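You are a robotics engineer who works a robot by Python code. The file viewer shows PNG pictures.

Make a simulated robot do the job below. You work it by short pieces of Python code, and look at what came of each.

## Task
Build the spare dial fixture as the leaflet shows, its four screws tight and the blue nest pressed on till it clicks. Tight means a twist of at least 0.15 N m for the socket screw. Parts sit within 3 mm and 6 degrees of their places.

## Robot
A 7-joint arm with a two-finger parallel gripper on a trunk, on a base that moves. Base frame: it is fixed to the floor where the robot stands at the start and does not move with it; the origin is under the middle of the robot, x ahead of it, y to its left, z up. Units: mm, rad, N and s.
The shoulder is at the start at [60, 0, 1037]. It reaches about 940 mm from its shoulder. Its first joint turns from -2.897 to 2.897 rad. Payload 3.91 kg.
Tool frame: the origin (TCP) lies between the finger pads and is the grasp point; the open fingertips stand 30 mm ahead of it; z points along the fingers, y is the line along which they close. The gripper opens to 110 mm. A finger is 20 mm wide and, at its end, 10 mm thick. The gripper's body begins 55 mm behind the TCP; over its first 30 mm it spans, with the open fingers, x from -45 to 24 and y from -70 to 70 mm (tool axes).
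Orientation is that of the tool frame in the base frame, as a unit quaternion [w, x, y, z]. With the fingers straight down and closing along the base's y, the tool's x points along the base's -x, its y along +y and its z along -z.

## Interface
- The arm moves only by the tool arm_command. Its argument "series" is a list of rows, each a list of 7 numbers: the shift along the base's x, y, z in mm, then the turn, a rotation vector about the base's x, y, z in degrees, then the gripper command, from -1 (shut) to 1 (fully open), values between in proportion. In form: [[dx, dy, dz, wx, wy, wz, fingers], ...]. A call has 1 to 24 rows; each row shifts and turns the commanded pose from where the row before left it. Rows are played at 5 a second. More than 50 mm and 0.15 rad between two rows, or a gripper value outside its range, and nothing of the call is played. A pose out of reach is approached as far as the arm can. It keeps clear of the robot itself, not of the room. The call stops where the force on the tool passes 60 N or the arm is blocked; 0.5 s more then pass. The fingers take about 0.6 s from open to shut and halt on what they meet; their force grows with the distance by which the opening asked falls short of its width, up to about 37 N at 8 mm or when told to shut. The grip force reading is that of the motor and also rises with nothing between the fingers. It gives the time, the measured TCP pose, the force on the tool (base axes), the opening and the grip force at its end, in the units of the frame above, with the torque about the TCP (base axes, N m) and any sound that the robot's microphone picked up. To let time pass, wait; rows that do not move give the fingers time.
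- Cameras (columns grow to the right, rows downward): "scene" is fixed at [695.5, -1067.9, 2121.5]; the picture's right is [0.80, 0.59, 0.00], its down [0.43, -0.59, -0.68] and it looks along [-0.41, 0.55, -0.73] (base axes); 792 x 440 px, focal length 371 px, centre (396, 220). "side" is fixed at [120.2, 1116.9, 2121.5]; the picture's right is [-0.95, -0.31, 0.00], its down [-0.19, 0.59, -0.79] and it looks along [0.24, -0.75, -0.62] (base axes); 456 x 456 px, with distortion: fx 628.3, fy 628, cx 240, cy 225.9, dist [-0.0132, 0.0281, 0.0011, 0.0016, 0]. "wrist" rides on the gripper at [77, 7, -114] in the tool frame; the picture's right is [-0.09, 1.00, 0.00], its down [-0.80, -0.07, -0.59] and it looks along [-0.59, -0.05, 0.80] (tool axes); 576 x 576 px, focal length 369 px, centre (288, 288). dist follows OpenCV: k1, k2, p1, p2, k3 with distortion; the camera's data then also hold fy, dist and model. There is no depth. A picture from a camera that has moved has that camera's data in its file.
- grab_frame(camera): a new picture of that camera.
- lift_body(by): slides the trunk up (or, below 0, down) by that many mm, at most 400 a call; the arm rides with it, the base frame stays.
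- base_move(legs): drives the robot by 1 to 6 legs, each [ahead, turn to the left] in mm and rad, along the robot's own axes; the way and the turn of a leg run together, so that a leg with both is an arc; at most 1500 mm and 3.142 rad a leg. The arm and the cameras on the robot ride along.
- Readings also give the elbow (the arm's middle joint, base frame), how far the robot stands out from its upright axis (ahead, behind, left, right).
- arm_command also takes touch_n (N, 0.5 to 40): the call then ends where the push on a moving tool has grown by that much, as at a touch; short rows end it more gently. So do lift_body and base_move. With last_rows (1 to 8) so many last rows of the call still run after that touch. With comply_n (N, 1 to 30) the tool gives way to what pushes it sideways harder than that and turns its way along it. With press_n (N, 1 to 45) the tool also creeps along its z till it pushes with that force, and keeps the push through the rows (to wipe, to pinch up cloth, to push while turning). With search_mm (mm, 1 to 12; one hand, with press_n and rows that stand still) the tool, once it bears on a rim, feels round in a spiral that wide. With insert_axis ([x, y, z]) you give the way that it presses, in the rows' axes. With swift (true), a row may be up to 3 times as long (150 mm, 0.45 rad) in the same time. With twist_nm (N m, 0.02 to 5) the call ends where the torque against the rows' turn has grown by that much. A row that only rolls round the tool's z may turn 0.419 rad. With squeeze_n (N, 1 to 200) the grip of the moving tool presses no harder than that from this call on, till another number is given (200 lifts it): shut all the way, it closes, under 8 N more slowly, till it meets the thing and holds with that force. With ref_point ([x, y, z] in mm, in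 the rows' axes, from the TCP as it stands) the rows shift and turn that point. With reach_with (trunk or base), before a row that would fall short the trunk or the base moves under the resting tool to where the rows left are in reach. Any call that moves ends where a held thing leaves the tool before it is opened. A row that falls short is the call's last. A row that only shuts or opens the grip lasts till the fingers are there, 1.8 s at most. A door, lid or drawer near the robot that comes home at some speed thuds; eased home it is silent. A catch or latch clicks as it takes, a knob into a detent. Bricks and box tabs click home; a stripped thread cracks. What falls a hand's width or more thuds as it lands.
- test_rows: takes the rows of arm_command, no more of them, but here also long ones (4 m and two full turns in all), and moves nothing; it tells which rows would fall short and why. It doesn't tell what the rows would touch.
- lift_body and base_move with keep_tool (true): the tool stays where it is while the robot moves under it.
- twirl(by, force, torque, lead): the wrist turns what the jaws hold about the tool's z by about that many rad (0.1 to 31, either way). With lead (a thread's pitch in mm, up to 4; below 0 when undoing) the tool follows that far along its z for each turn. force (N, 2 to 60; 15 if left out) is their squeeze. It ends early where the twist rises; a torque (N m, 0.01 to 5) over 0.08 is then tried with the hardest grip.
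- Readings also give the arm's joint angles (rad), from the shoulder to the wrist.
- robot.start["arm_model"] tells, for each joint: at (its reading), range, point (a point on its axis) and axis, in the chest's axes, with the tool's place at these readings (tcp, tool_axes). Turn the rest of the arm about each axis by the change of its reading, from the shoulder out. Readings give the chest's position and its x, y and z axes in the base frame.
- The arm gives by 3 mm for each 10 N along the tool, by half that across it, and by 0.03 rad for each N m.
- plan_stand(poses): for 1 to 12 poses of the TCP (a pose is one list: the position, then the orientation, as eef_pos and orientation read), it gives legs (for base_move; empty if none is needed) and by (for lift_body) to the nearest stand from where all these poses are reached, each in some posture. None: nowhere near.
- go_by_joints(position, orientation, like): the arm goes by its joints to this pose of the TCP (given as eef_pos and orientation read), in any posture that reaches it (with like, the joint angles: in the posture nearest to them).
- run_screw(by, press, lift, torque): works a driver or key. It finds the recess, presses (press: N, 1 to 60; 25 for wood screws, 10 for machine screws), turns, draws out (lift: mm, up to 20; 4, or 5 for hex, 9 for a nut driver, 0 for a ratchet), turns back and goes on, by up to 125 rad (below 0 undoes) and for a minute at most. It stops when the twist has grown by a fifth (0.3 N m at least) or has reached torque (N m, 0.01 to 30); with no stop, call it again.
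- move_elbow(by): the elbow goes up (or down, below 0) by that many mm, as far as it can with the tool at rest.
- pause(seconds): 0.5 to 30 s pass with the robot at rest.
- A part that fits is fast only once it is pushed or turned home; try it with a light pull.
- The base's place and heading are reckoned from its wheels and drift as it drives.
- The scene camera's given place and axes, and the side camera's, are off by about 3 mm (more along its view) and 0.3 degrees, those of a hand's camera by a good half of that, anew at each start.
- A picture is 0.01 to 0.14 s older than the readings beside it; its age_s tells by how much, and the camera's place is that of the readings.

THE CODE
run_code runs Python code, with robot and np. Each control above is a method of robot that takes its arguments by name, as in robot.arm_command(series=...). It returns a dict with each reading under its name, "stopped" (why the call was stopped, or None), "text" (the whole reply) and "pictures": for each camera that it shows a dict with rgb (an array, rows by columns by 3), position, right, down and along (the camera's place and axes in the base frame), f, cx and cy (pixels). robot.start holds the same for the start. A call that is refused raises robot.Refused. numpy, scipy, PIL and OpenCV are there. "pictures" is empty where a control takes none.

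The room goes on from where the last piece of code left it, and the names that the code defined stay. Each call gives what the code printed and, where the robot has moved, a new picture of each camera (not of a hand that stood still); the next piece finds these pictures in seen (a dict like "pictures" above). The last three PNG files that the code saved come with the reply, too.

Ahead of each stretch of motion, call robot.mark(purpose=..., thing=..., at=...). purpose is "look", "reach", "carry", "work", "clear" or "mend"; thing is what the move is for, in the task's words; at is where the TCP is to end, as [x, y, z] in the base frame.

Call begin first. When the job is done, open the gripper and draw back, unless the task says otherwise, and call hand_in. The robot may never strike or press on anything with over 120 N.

Request:
begin()

```text
The code runs in /workdir/runs/start0.
t: 0.0
eef_pos: [176.8, -404.9, 1090.9]
orientation: [0.001, 0.0, 1.0, -0.001]
force: [0.3, 0.6, 0.3]
torque: [0.01, -0.01, -0.02]
finger_gap: 110.0
gripper_force: 0.1
joint angles: [0.564, 0.185, -0.817, 1.873, 0.148, 1.145, -1.435]
elbow: [126.2, -72.3, 1403.0]
trunk travel left (down, up): [-482.0, 128.0]
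robot x, y, heading: [0.1, -0.1, -0.001]
stands out: [250.0, 250.0, 258.0, 475.0]
chest position: [-0.0, -0.2, 1037.4]
chest axes: [[1.0, 0.0, 0.0], [0.0, 1.0, 0.0], [0.0, 0.0, 1.0]]
at 0 s; pictures: scene, wrist, side
```

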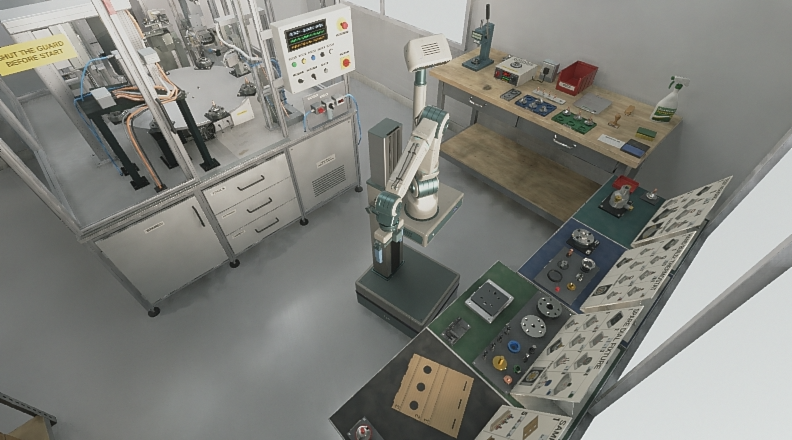

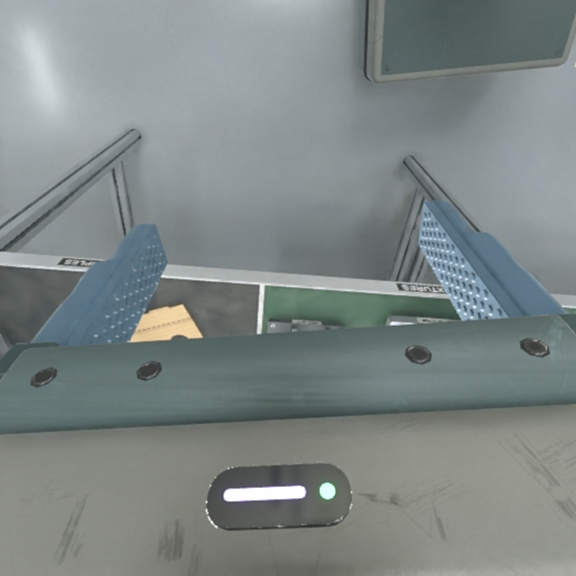

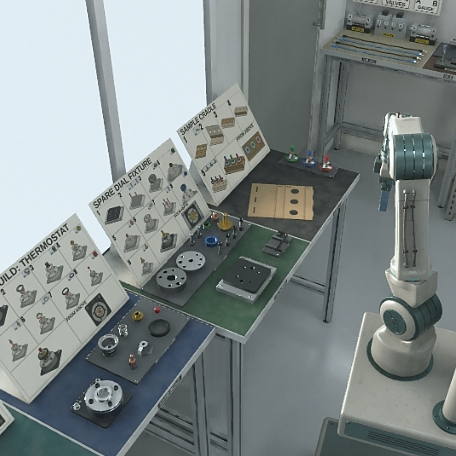

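```python
from PIL import Image
import numpy as np, cv2
print(robot.start.keys())
P=robot.start['pictures']
for k,v in P.items():
    print(k,{a:(b if a!='rgb' else b.shape) for a,b in v.items()})
print(robot.start['arm_model'])
def crop(img,box,s,name):
    im=Image.fromarray(img).crop(box)
    im=im.resize((int(im.width*s),int(im.height*s)),Image.LANCZOS); im.save(name)
crop(P['scene']['rgb'],(420,240,660,440),5,'a.png')
crop(P['side']['rgb'],(80,130,320,350),5,'b.png')
```

```text
dict_keys(['stopped', 'text', 't', 'eef_pos', 'orientation', 'force', 'torque', 'finger_gap', 'gripper_force', 'joint angles', 'elbow', 'trunk travel left (down, up)', 'robot x, y, heading', 'stands out', 'chest position', 'chest axes', 'pictures', 'arm_model'])
scene {'position': array([  695.5, -1067.9,  2121.5]), 'right': array([0.8046, 0.5938, 0.    ]), 'down': array([ 0.4337, -0.5876, -0.6831]), 'along': array([-0.4056,  0.5496, -0.7303]), 'f': 371.1, 'cx': 396.0, 'cy': 220.0, 'age_s': 0.056, 'rgb': (440, 792, 3)}
wrist {'position': array([  99.1, -399.3, 1204.1]), 'right': array([ 8.760e-02,  9.961e-01, -2.000e-04]), 'down': array([ 0.8004, -0.0702,  0.5954]), 'along': array([ 0.5931, -0.0522, -0.8034]), 'f': 369.0, 'cx': 288.0, 'cy': 288.0, 'age_s': 0.037, 'rgb': (576, 576, 3)}
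side {'position': array([ 120.2, 1116.9, 2121.5]), 'right': array([-0.951 , -0.3092,  0.    ]), 'down': array([-0.191 ,  0.5873, -0.7865]), 'along': array([ 0.2432, -0.748 , -0.6175]), 'f': 628.3, 'cx': 240.0, 'cy': 225.9, 'fy': 628.0, 'dist': array([-0.0132,  0.0281,  0.0011,  0.0016,  0.    ]), 'model': 'radial', 'age_s': 0.063, 'rgb': (456, 456, 3)}
{'at': [0.56322, 0.18553, -0.81751, 1.87361, 0.14818, 1.14459, -1.43379], 'range': [[-2.86234, 2.86234], [-1.46608, 2.05949], [-2.56563, 2.56563], [0.03491, 2.56563], [-2.86234, 2.86234], [-2.00713, 2.00713], [-3.00197, 3.00197]], 'point': [[60.0, 0.0, -159.9], [60.0, 0.0, 0.1], [77.8, -11.2, 112.1], [126.0, -74.2, 368.8], [147.6, -189.8, 356.5], [177.2, -404.5, 258.1], [177.2, -404.5, 188.1]], 'axis': [[0.0, 0.0, -1.0], [0.5339, 0.8456, 0.0], [0.1559, -0.0984, 0.9829], [0.9714, 0.1956, -0.1345], [0.1244, -0.902, -0.4134], [0.9906, 0.1366, 0.0], [0.0, 0.0, -1.0]], 'slides': [False, False, False, False, False, False, False], 'tcp': [177.2, -404.5, 53.1], 'tool_axes': [[-1.0, 0.0, 0.0], [0.0, 1.0, 0.0], [0.0, 0.0, -1.0]]}
at 0 s; pictures: a.png, b.png
```

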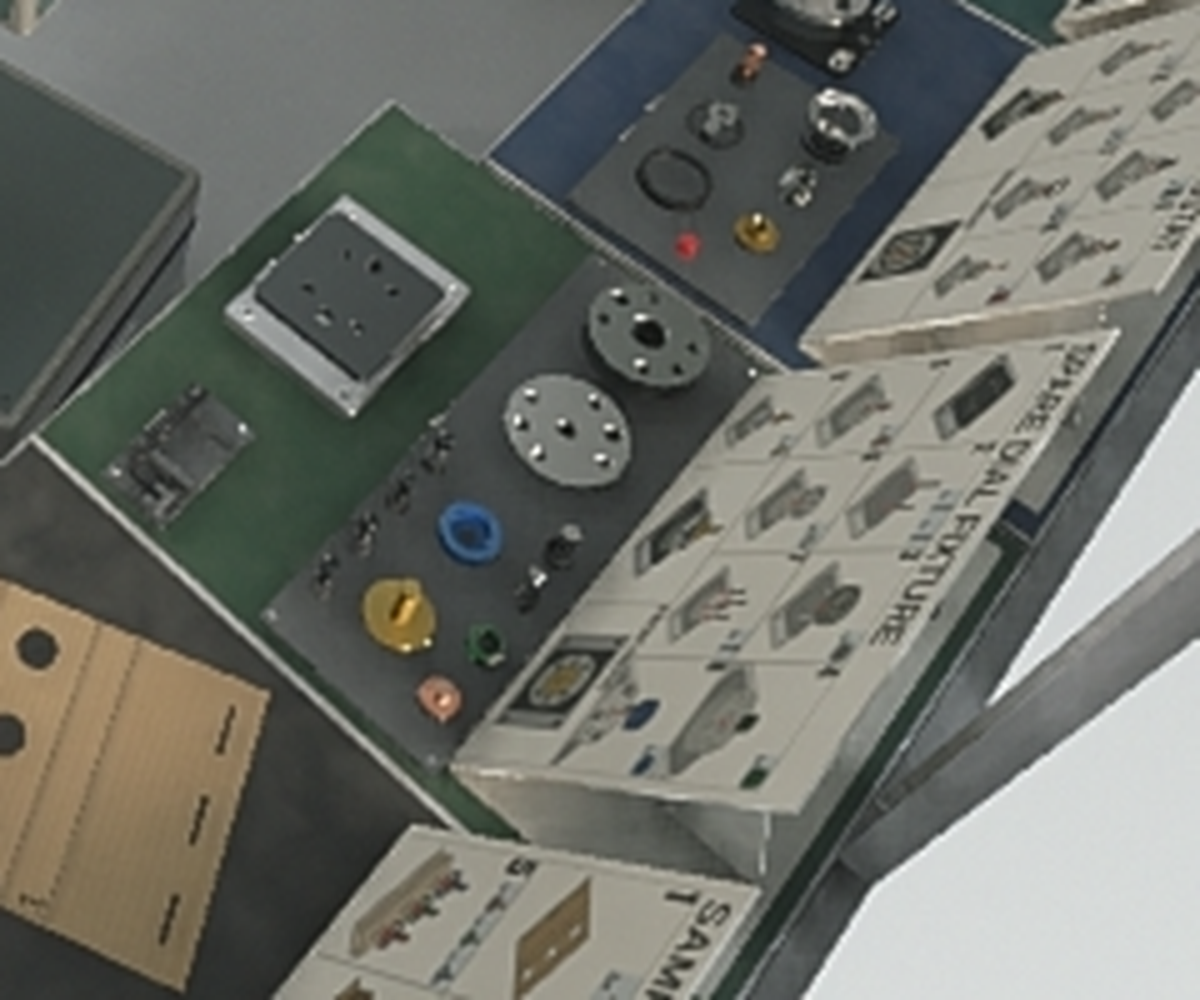

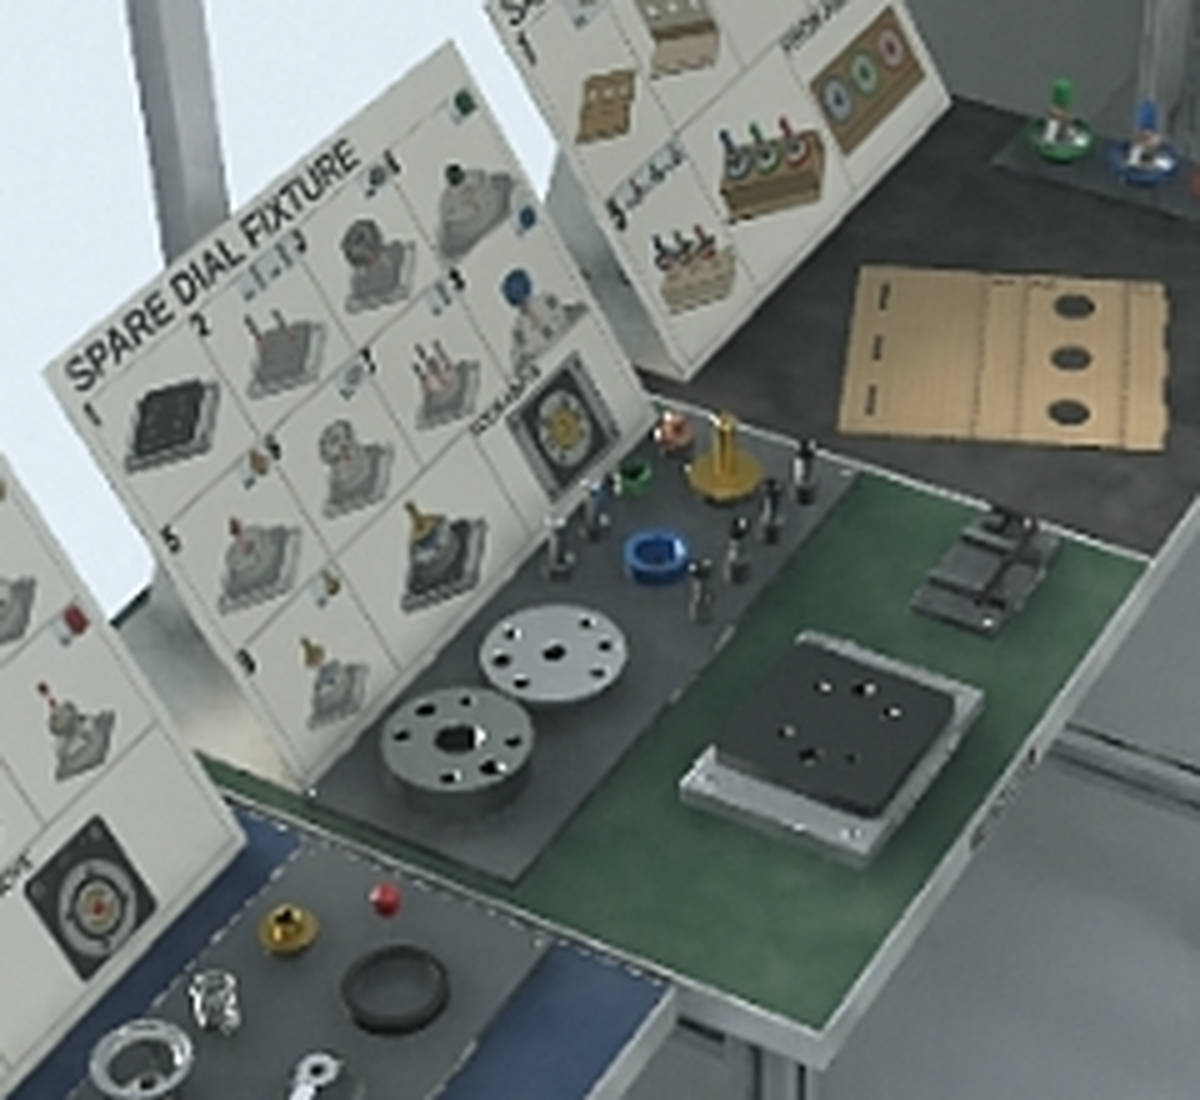

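```python
from scipy.spatial.transform import Rotation as Rot
def ray(c,uv):
    if 'dist' in c and c.get('dist') is not None:
        K=np.array([[c['f'],0,c['cx']],[0,c.get('fy',c['f']),c['cy']],[0,0,1]])
        x,y=cv2.undistortPoints(np.array([[uv]],float),K,np.array(c['dist']))[0,0]
    else:
        x=(uv[0]-c['cx'])/c['f'];y=(uv[1]-c['cy'])/c['f']
    d=np.array(c['right'])*x+np.array(c['down'])*y+np.array(c['along'])
    return np.array(c['position'],float),d/np.linalg.norm(d)
def proj(c,p):
    q=np.atleast_2d(p)-np.array(c['position'])
    X=q@np.array(c['right']);Y=q@np.array(c['down']);Z=q@np.array(c['along'])
    if 'dist' in c and c.get('dist') is not None:
        K=np.array([[c['f'],0,c['cx']],[0,c.get('fy',c['f']),c['cy']],[0,0,1]])
        r=cv2.projectPoints(np.c_[X,Y,Z],np.zeros(3),np.zeros(3),K,np.array(c['dist']))[0][:,0]
    else: r=np.c_[c['cx']+c['f']*X/Z,c['cy']+c['f']*Y/Z]
    return r if np.ndim(p)>1 else r[0]
def tri(obs):
    A=np.zeros((3,3));b=np.zeros(3);R=[]
    for c,uv in obs:
        o,d=ray(c,uv);M=np.eye(3)-np.outer(d,d);A+=M;b+=M@o;R.append((M,o))
    p=np.linalg.solve(A,b)
    return p,[round(float(np.linalg.norm(M@(p-o))),2) for M,o in R]
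def onz(c,uv,z):
    o,d=ray(c,uv);return o+d*(z-o[2])/d[2]
np.set_printoptions(precision=2,suppress=True)
S0=P['scene'];D0=P['side']
sa=lambda x,y:(420+x/5-.5,240+y/5-.5); sb=lambda x,y:(80+x/5-.5,130+y/5-.5)
pts={'riser':((648,333),(458,738)),'top':((567,428),(553,652)),'blue':((470,527),(657,549)),'greencorner':((390,102),(823,1035)),'greencorner2':((35,437),(1153,562)),'plate c':((345,197),(868,848)),'plate c2':((468,290),(682,783)),'plate c3':((352,412),(805,633)),'plate c4':((226,312),(983,692)),'leaf TL':((1118,330),(45,370)),'leaf TR':((800,808),(450,40)),'leaf BR':((455,768),(655,410)),'copper':((440,695),(675,428)),'green':((487,642),(632,472)),'gold top':((408,598),(724,418)),'matcorner':((262,612),(860,474))}
for k,(a,b) in pts.items(): print(k,*tri([(S0,sa(*a)),(D0,sb(*b))]))
```

```text
riser [ 736.54 -125.47  850.43] [2.6, 2.6]
top [ 717.64 -229.36  836.82] [2.73, 2.73]
blue [ 691.4  -344.52  836.33] [2.53, 2.53]
greencorner [471.03  -6.96 808.18] [2.6, 2.6]
greencorner2 [ 392.17 -461.16  810.74] [0.0, 0.0]
plate c [ 486.29 -135.17  827.42] [0.99, 0.99]
plate c2 [ 606.88 -155.13  825.39] [2.26, 2.26]
plate c3 [ 579.93 -307.18  825.63] [1.56, 1.56]
plate c4 [ 459.51 -288.36  825.55] [0.75, 0.75]
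leaf TL [ 968.36 -113.57 1076.56] [2.06, 2.06]
leaf TR [ 895.91 -521.99 1078.35] [0.44, 0.44]
leaf BR [ 751.95 -500.11  823.82] [0.87, 0.87]
copper [ 724.23 -468.05  837.66] [1.94, 1.94]
green [ 735.25 -414.96  836.53] [2.18, 2.18]
gold top [ 678.41 -439.59  877.18] [2.13, 2.13]
matcorner [ 597.86 -481.25  819.11] [1.18, 1.18]
at 0 s; pictures: none, as the robot has not moved
```

```python
crop(S0['rgb'],(330,20,520,350),3.5,'a.png')
crop(D0['rgb'],(180,200,456,456),4,'b.png')
W0=P['wrist']
for uv in [(135,133),(410,160),(372,80),(575,60)]: print(uv,onz(W0,uv,0),onz(W0,uv,200))
def Rdown(yaw):  # yaw deg about base z from the nominal down pose
    return Rot.from_euler('z',yaw,degrees=True)*Rot.from_quat([0,1,0,0])
def q_of(R): x,y,z,w=R.as_quat(); return [w,x,y,z]
def R_of(q): return Rot.from_quat([q[1],q[2],q[3],q[0]])
poses=[list(p)+q_of(Rdown(-10)) for p in [(736,-125,840),(724,-468,840),(735,-415,950),(533,-221,840),(533,-221,1050),(470,-400,840)]]
print(robot.plan_stand(poses=poses))
```

```text
(135, 133) [ 351.22 -897.36    0.  ] [ 309.34 -814.63  200.  ]
(410, 160) [509.71 -39.88   0.  ] [441.5  -99.58 200.  ]
(372, 80) [ 270.21 -172.95    0.  ] [ 241.79 -210.55  200.  ]
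(575, 60) [270.42 387.97   0.  ] [241.97 257.21 200.  ]
{'stopped': None, 'text': 'legs: [[0.0, -0.983], [270.4, 0.0], [0.0, 0.983]]\nby: 0.0', 'legs': [[0.0, -0.983], [270.4, 0.0], [0.0, 0.983]], 'by': 0.0, 'pictures': {}}
at 0 s; pictures: scene, wrist, side, a.png, b.png
```

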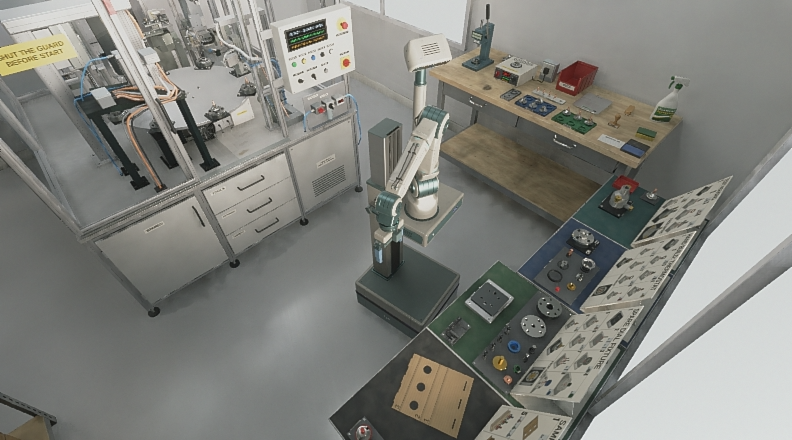

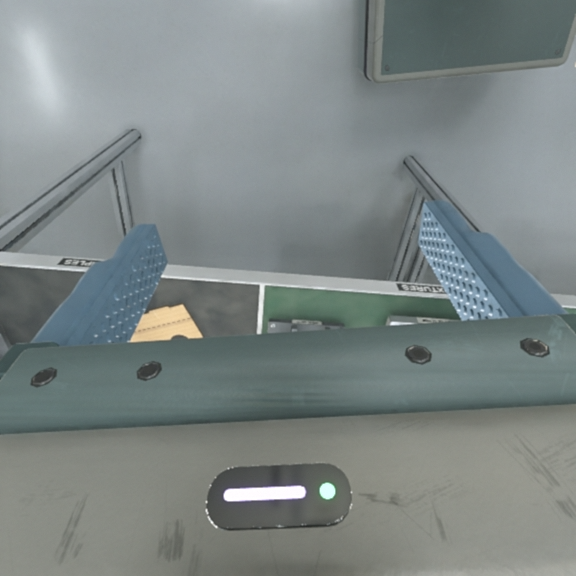

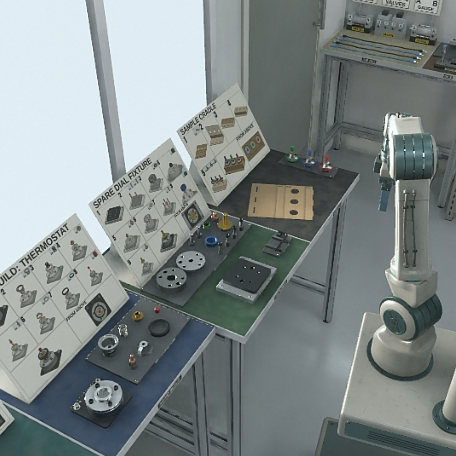

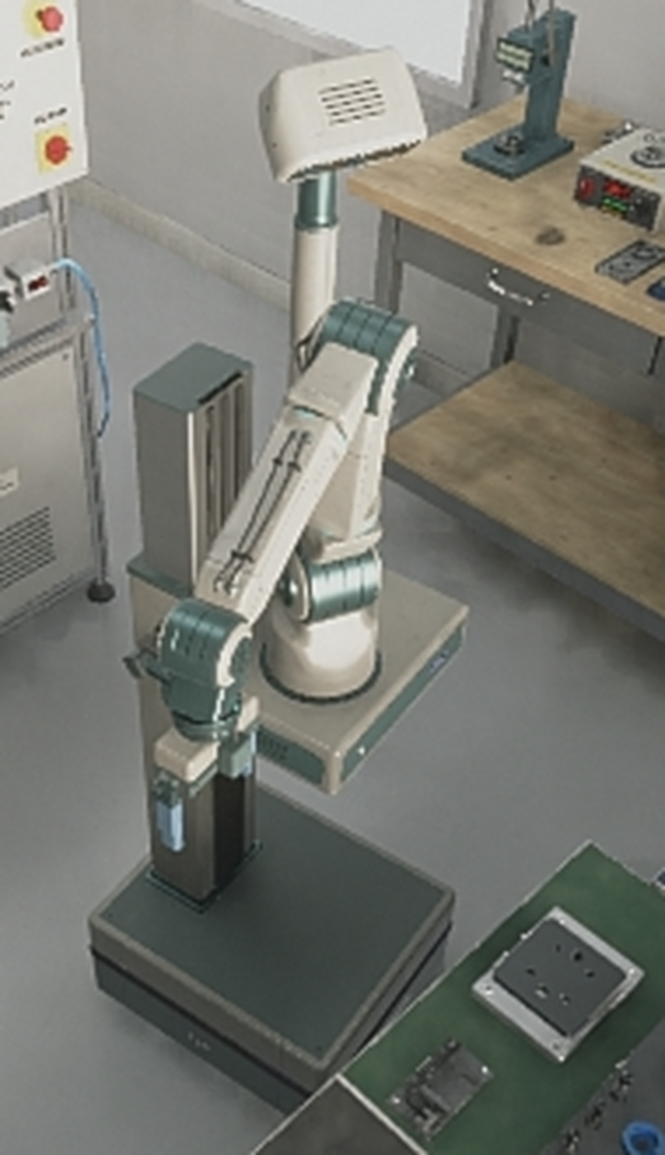

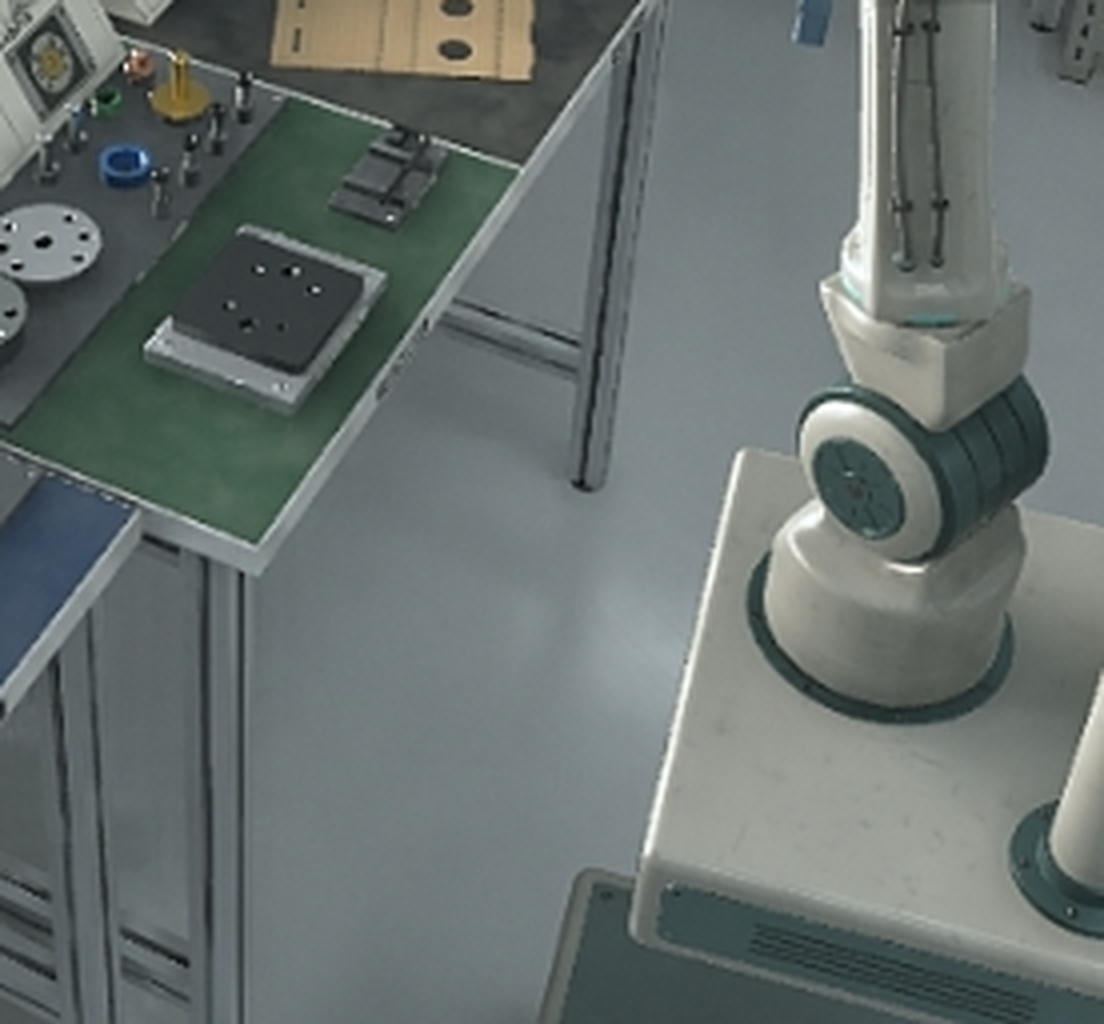

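```python
for uv in [(740,450),(648,855)]:
    print(onz(D0,(180+uv[0]/4,200+uv[1]/4),877))
n=np.array([np.cos(-.172),np.sin(-.172)])
def sim(legs):
    x=np.zeros(2);h=0;m=[]
    for a,t in legs:
        for i in range(100):
            x=x+a/100*np.array([np.cos(h+t/200),np.sin(h+t/200)]);h+=t/100
            R=np.array([[np.cos(h),-np.sin(h)],[np.sin(h),np.cos(h)]])
            m.append([max((x+R@c)@n for c in [(170,260),(170,-140)]),max((x+R@c)@n for c in [(250,250),(250,-250),(-250,250)])])
    return x,h,np.max(m,0)
print(sim([[0,-1.4],[60,0],[210,1.23]]))
print(sim([[0,-1.45],[90,0],[190,1.28]]))
```

```text
[ 167.89 -132.17  877.  ]
[166.74 208.26 877.  ]
(array([ 149.56, -198.38]), -0.17000000000000307, array([372.98, 443.23]))
(array([ 133.09, -217.76]), -0.1699999999999993, array([371.43, 437.94]))
at 0 s; pictures: none, as the robot has not moved
```

```python
robot.mark(purpose="reach",thing="spare dial fixture station",at=[248,-645,1091])
r=robot.base_move(legs=[[0,-1.43],[85,0],[198,1.26]])
print(r['text'])
```

```text
t: 7.8
eef_pos: [245.8, -644.5, 1091.2]
orientation: [0.0, 0.086, 0.996, 0.0]
force: [-0.5, 0.6, -0.1]
torque: [0.0, -0.05, -0.02]
finger_gap: 110.0
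gripper_force: 0.2
joint angles: [0.564, 0.185, -0.817, 1.873, 0.148, 1.147, -1.433]
elbow: [252.5, -308.3, 1405.2]
trunk travel left (down, up): [-482.0, 128.0]
robot x, y, heading: [139.6, -219.7, -0.174]
stands out: [257.0, 255.0, 258.0, 475.0]
chest position: [139.2, -215.7, 1036.5]
chest axes: [[0.9852, -0.1715, 0.0001], [0.1715, 0.9852, 0.0], [-0.0001, 0.0, 1.0]]
at 8 s; pictures: scene, wrist, side
```

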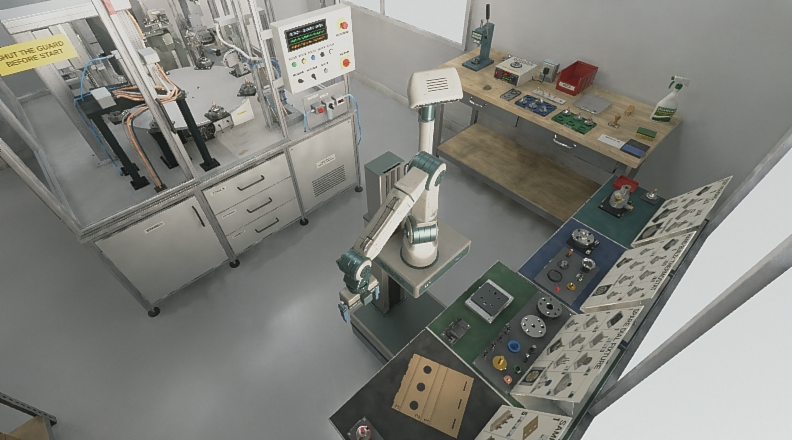

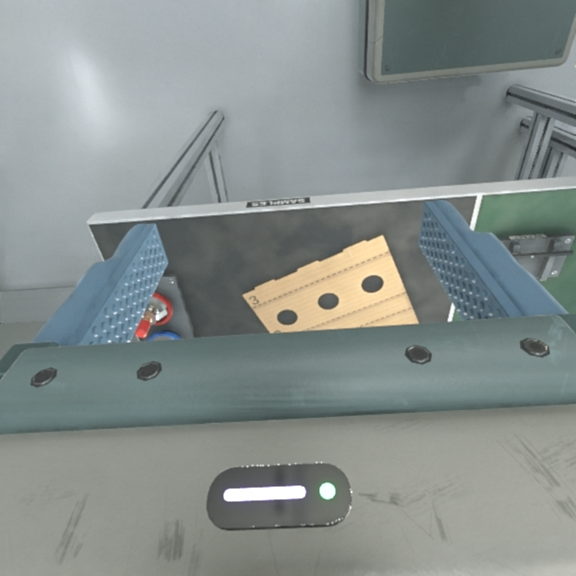

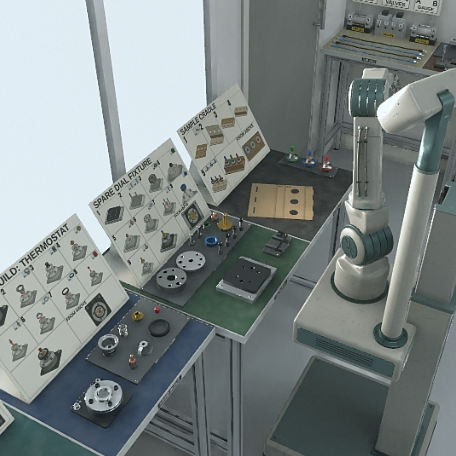

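```python
from scipy.spatial.transform import Slerp
YAW=-10.0
U=np.array([np.cos(np.radians(YAW)),np.sin(np.radians(YAW)),0]);V=np.array([-U[1],U[0],0]);Z=np.array([0,0,1.])
class St: pass
st=St(); st.r=r; st.p=np.array(r['eef_pos'],float); st.R=R_of(r['orientation']); st.g=1.0
LOG=[]
def gcmd(mm): return float(np.clip(mm/55-1,-1,1))
def rows_to(way,step=40,ang=0.14,g=None,p0=None,R0=None,ease=True):
    p=st.p.copy() if p0 is None else p0; R=st.R if R0 is None else R0; rows=[]
    g=st.g if g is None else g
    for w in way:
        p1=np.array(w[0],float);R1=w[1] if len(w)>1 and w[1] is not None else R
        s=w[2] if len(w)>2 else step
        rv=(R1*R.inv()).as_rotvec()
        n=max(1,int(np.ceil(max(np.linalg.norm(p1-p)/s,np.linalg.norm(rv)/ang))))
        for i in range(n): rows.append([*((p1-p)/n),*np.degrees(rv/n),g])
        p,R=p1,R1
    return [[float(x) for x in row] for row in rows],p,R
def show(r):
    Rm=R_of(r['orientation']).as_matrix()
    print('t',r['t'],'pos',np.array(r['eef_pos']),'yaw %.2f'%np.degrees(np.arctan2(-Rm[1,0],-Rm[0,0])),'zax',np.round(Rm[:2,2]*57.3,2),'F',r['force'],'T',r['torque'],'gap',r['finger_gap'],'gf',r['gripper_force'],'stop',r['stopped'])
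    for l in r['text'].split('\n'):
        if not l.startswith(('t:','eef_pos','orientation','force:','torque:','finger_gap','gripper_force','elbow','trunk','robot x','stands out','chest')): print('   ',l)
def play(rows,p,R,**kw):
    for i in range(0,len(rows),24):
        r=robot.arm_command(series=rows[i:i+24],**kw)
        if r['stopped']: break
    st.r=r; st.g=rows[-1][6]
    if r['stopped'] or 'press_n' in kw or 'comply_n' in kw: st.p=np.array(r['eef_pos'],float);st.R=R_of(r['orientation'])
    else: st.p,st.R=p,R
    show(r); return r
def go(way,step=40,g=None,ang=0.14,**kw):
    rows,p,R=rows_to(way,step,ang,g); return play(rows,p,R,**kw)
def snap(name):
    f=robot.grab_frame(camera='wrist'); c=dict(f['pictures']['wrist'])
    c['tcp']=np.array(f.get('eef_pos',st.r['eef_pos']),float); c['q']=f.get('orientation',st.r['orientation']); c['name']=name
    LOG.append(c); IM[name]=c; return c
IM={}
def tilt(deg,yaw=YAW): return Rot.from_euler('z',yaw,degrees=True)*Rot.from_euler('y',-deg,degrees=True)*Rdown(0)
CT=np.array([77,7,-114.]);CR=R_of(robot.start['orientation']).inv().apply(np.array([W0['right'],W0['down'],W0['along']]))
def vcam(p,R):
    a=R.apply(CR);return dict(position=np.array(p)+R.apply(CT),right=a[0],down=a[1],along=a[2],f=369,cx=288,cy=288)
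TL=np.array([968,-113.6,1077]);TR=np.array([896,-522,1078]);BR=np.array([752,-500,824]);BL=BR+TL-TR
for p in [(690,-370,1060),(720,-200,1060)]:
    print(proj(vcam(p,tilt(38)),np.array([TL,TR,BR,BL])))
rows,_,_=rows_to([((690,-370,1060),tilt(38))],step=45)
print(robot.test_rows(series=rows)['text'])
```

```text
[[632.42 343.02]
 [187.99 371.27]
 [128.24  29.3 ]
 [686.73 -33.04]]
[[440.9  354.74]
 [ 17.79 381.65]
 [-81.14  52.24]
 [443.96  -6.4 ]]
every row is in reach
at 8 s; pictures: scene, wrist, side
```

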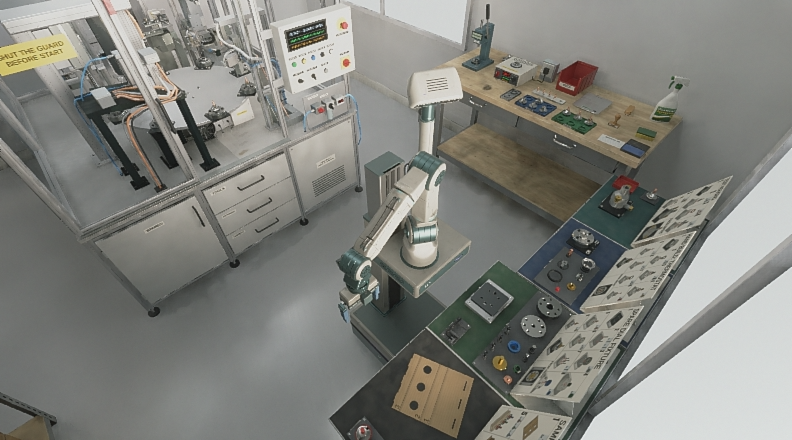

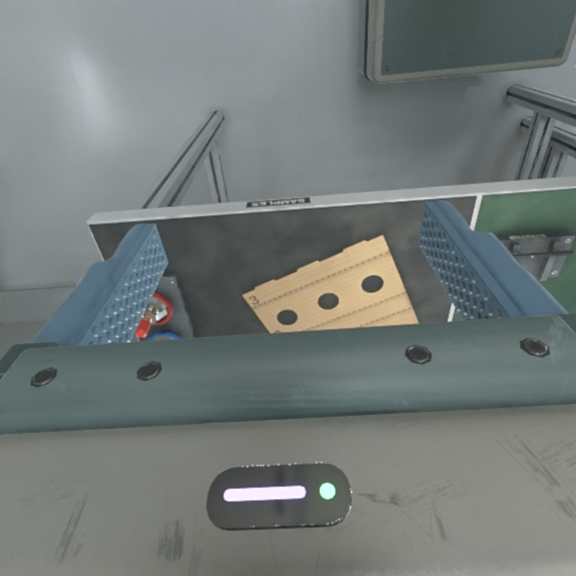

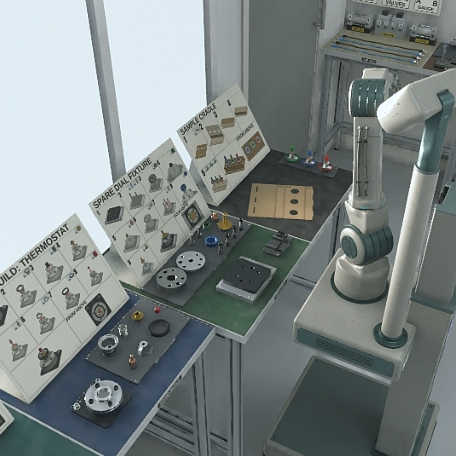

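```python
robot.mark(purpose="look",thing="leaflet",at=[690,-380,1075])
go([((560,-430,1070),tilt(10))],step=45); c=snap('way1')
go([((690,-380,1075),tilt(40))],step=45); c2=snap('leafR')
def view(c,box,s,name,flip=True):
    im=Image.fromarray(c['rgb']).crop(box)
    im=im.resize((int(im.width*s),int(im.height*s)),Image.LANCZOS)
    if flip: im=im.rotate(180)
    im.save(name)
view(c,(0,0,576,350),2.6,'a.png');view(c2,(0,0,576,350),2.8,'b.png')
```

```text
t 10.3 pos [ 559.4 -430.1 1069.2] yaw -10.16 zax [ 9.72 -1.55] F [-0.3, 0.2, -0.2] T [0.02, 0.02, -0.01] gap 110.0 gf 0.0 stop None
    joint angles: [0.026, 0.065, -0.363, 2.037, 0.113, 0.89, -0.447]
    joints allow a turn about the tool's z of: [3.491, -2.443]
t 11.7 pos [ 689.4 -379.4 1075.4] yaw -10.06 zax [36.31 -6.32] F [0.6, -0.1, 0.0] T [0.0, 0.0, 0.0] gap 110.0 gf 0.1 stop None
    joint angles: [-0.009, 0.117, -0.199, 2.098, 0.529, 0.274, -0.641]
    joints allow a turn about the tool's z of: [4.189, -3.84]
at 12 s; pictures: scene, wrist, side, a.png, b.png
```

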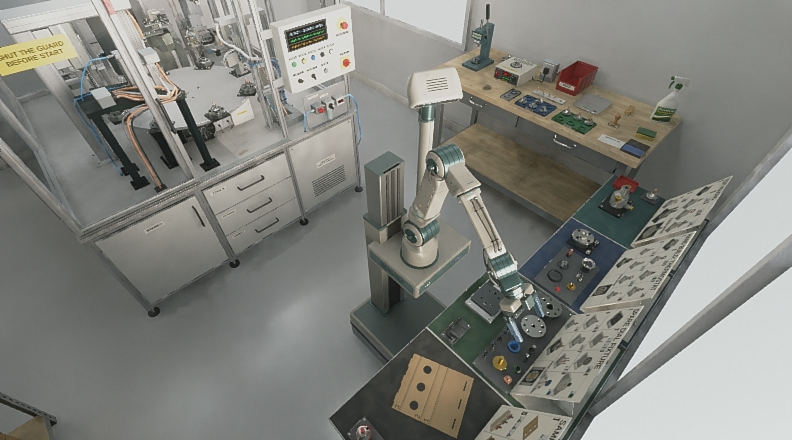

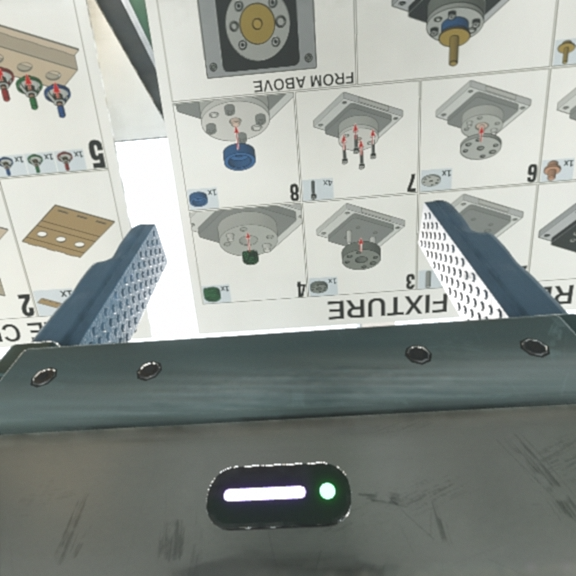

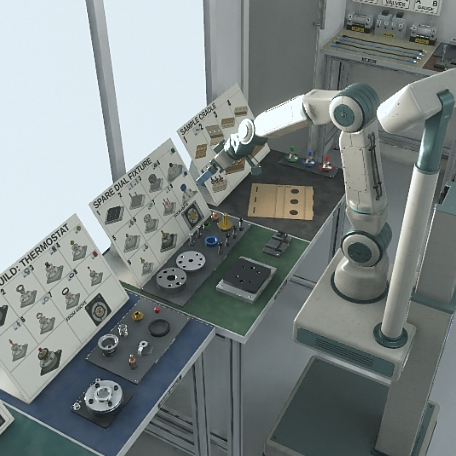

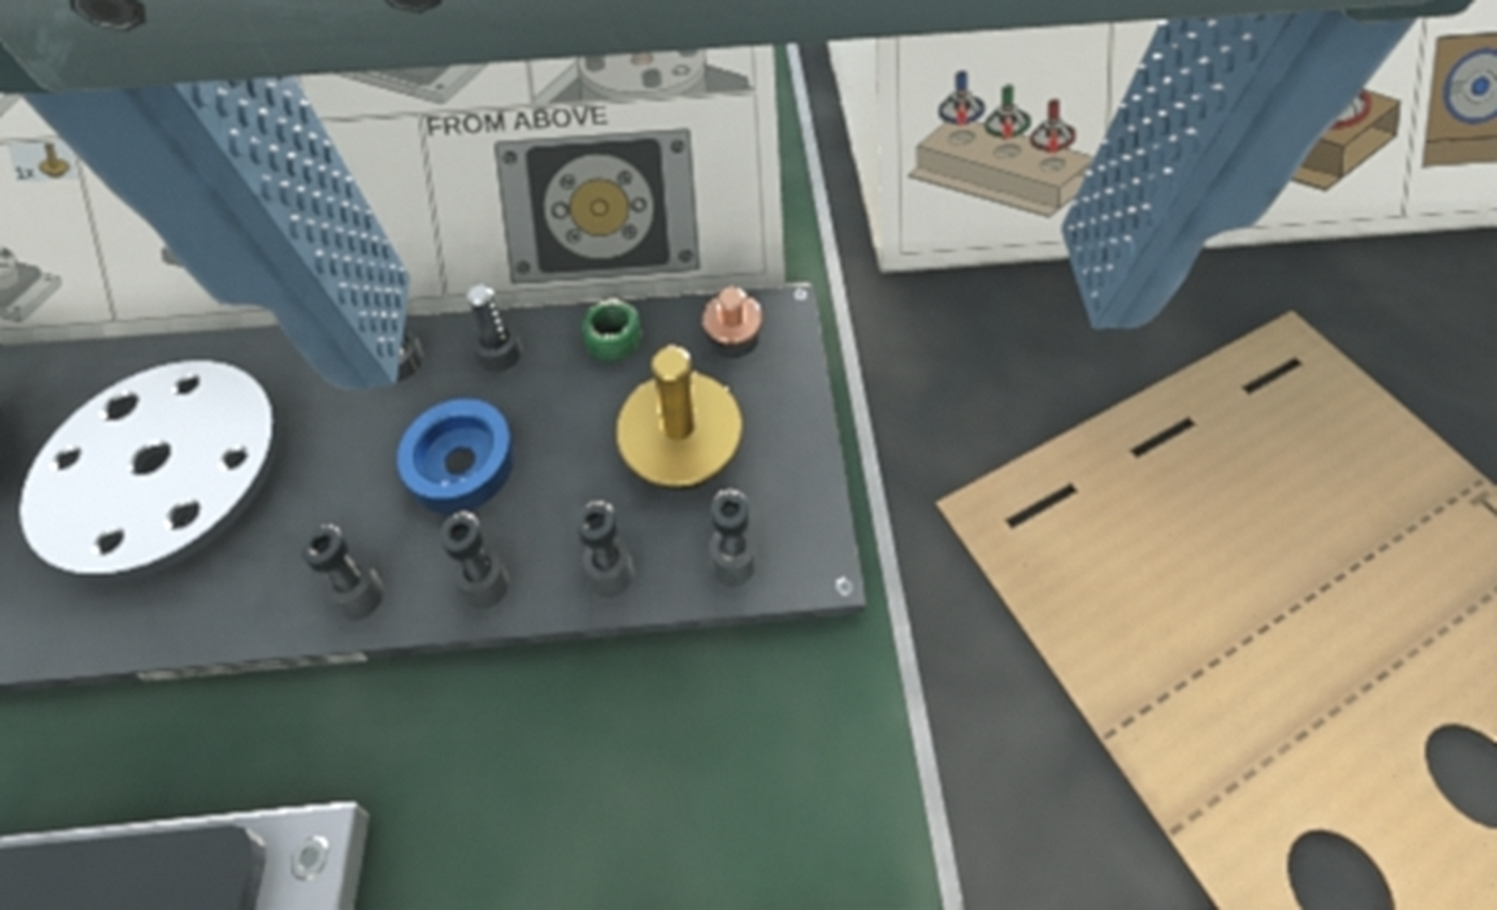

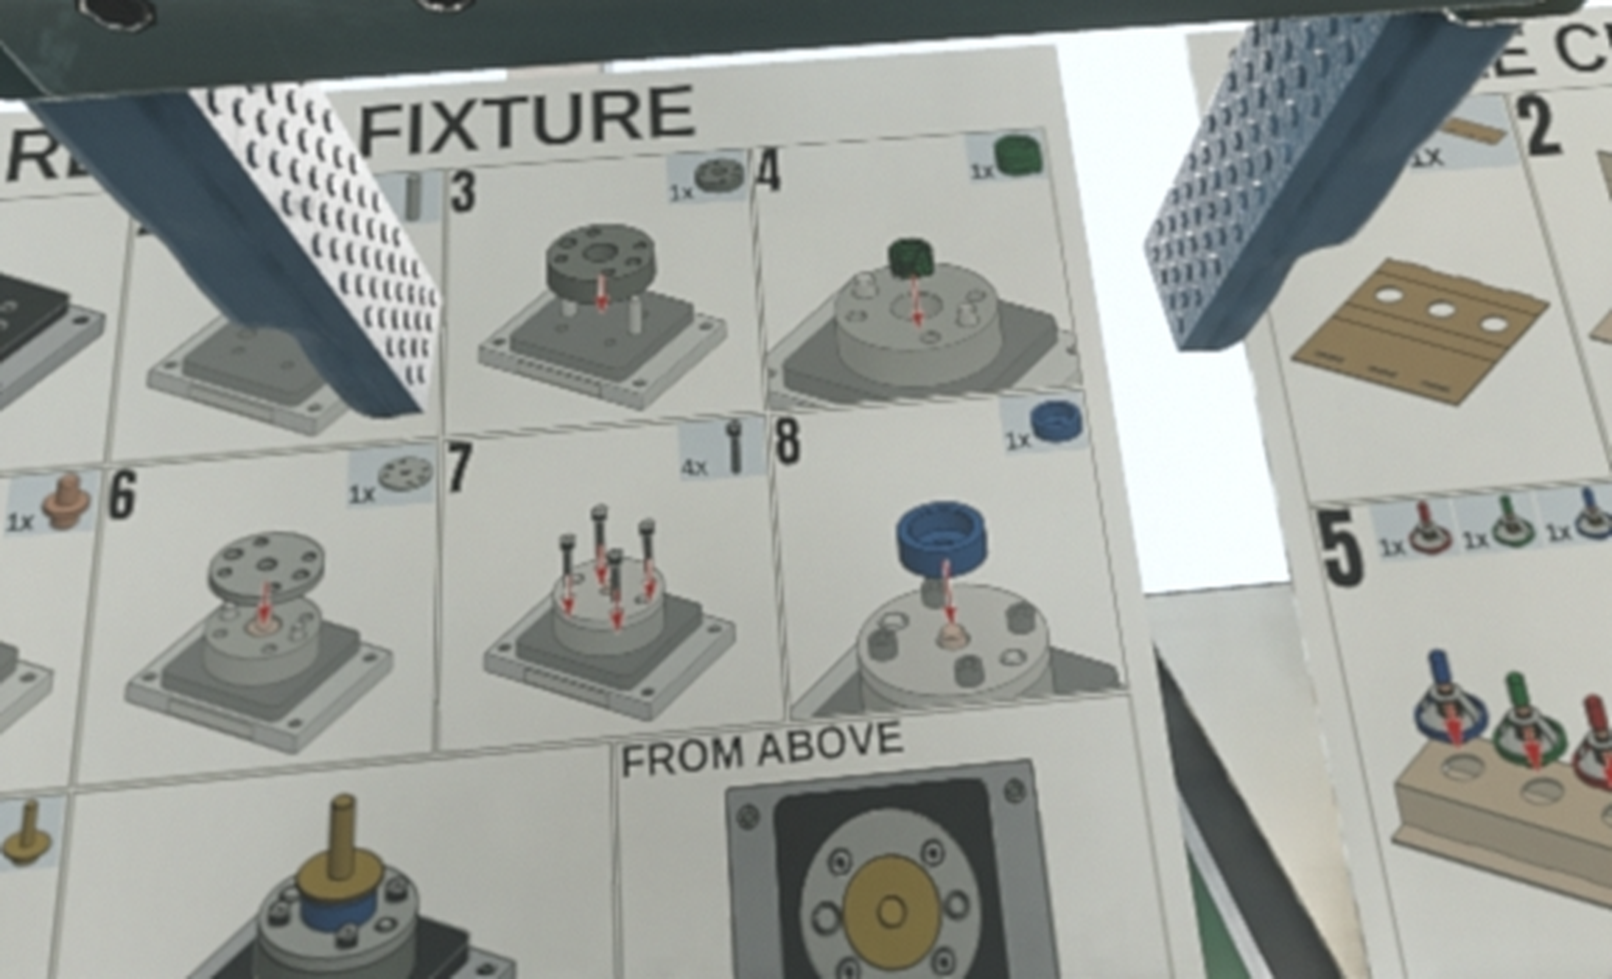

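```python
robot.mark(purpose="look",thing="leaflet",at=[725,-215,1050])
go([((725,-215,1050),tilt(35))],step=45); c2=snap('leafL')
view(c2,(0,0,576,350),2.8,'a.png')
def avg(name,n=6):
    c=snap(name); ims=[c['rgb'].astype(float)]+[robot.grab_frame(camera='wrist')['pictures']['wrist']['rgb'].astype(float) for i in range(n-1)]
    c['rgb']=np.mean(ims,0).round().astype(np.uint8); return c
c3=avg('leafL2')
view(c3,(170,190,430,330),6,'b.png')
view(IM['way1'],(280,220,420,320),10,'c.png')
```

```text
t 12.9 pos [ 723.4 -213.9 1048.2] yaw -10.09 zax [32.39 -5.83] F [0.6, -0.3, -0.4] T [-0.01, 0.01, 0.04] gap 110.0 gf 0.0 stop None
    joint angles: [-0.654, 0.218, -0.457, 2.04, -0.138, 0.312, 0.358]
    joints allow a turn about the tool's z of: [3.84, -4.189]
at 13 s; pictures: scene, wrist, side, a.png, b.png, c.png
```

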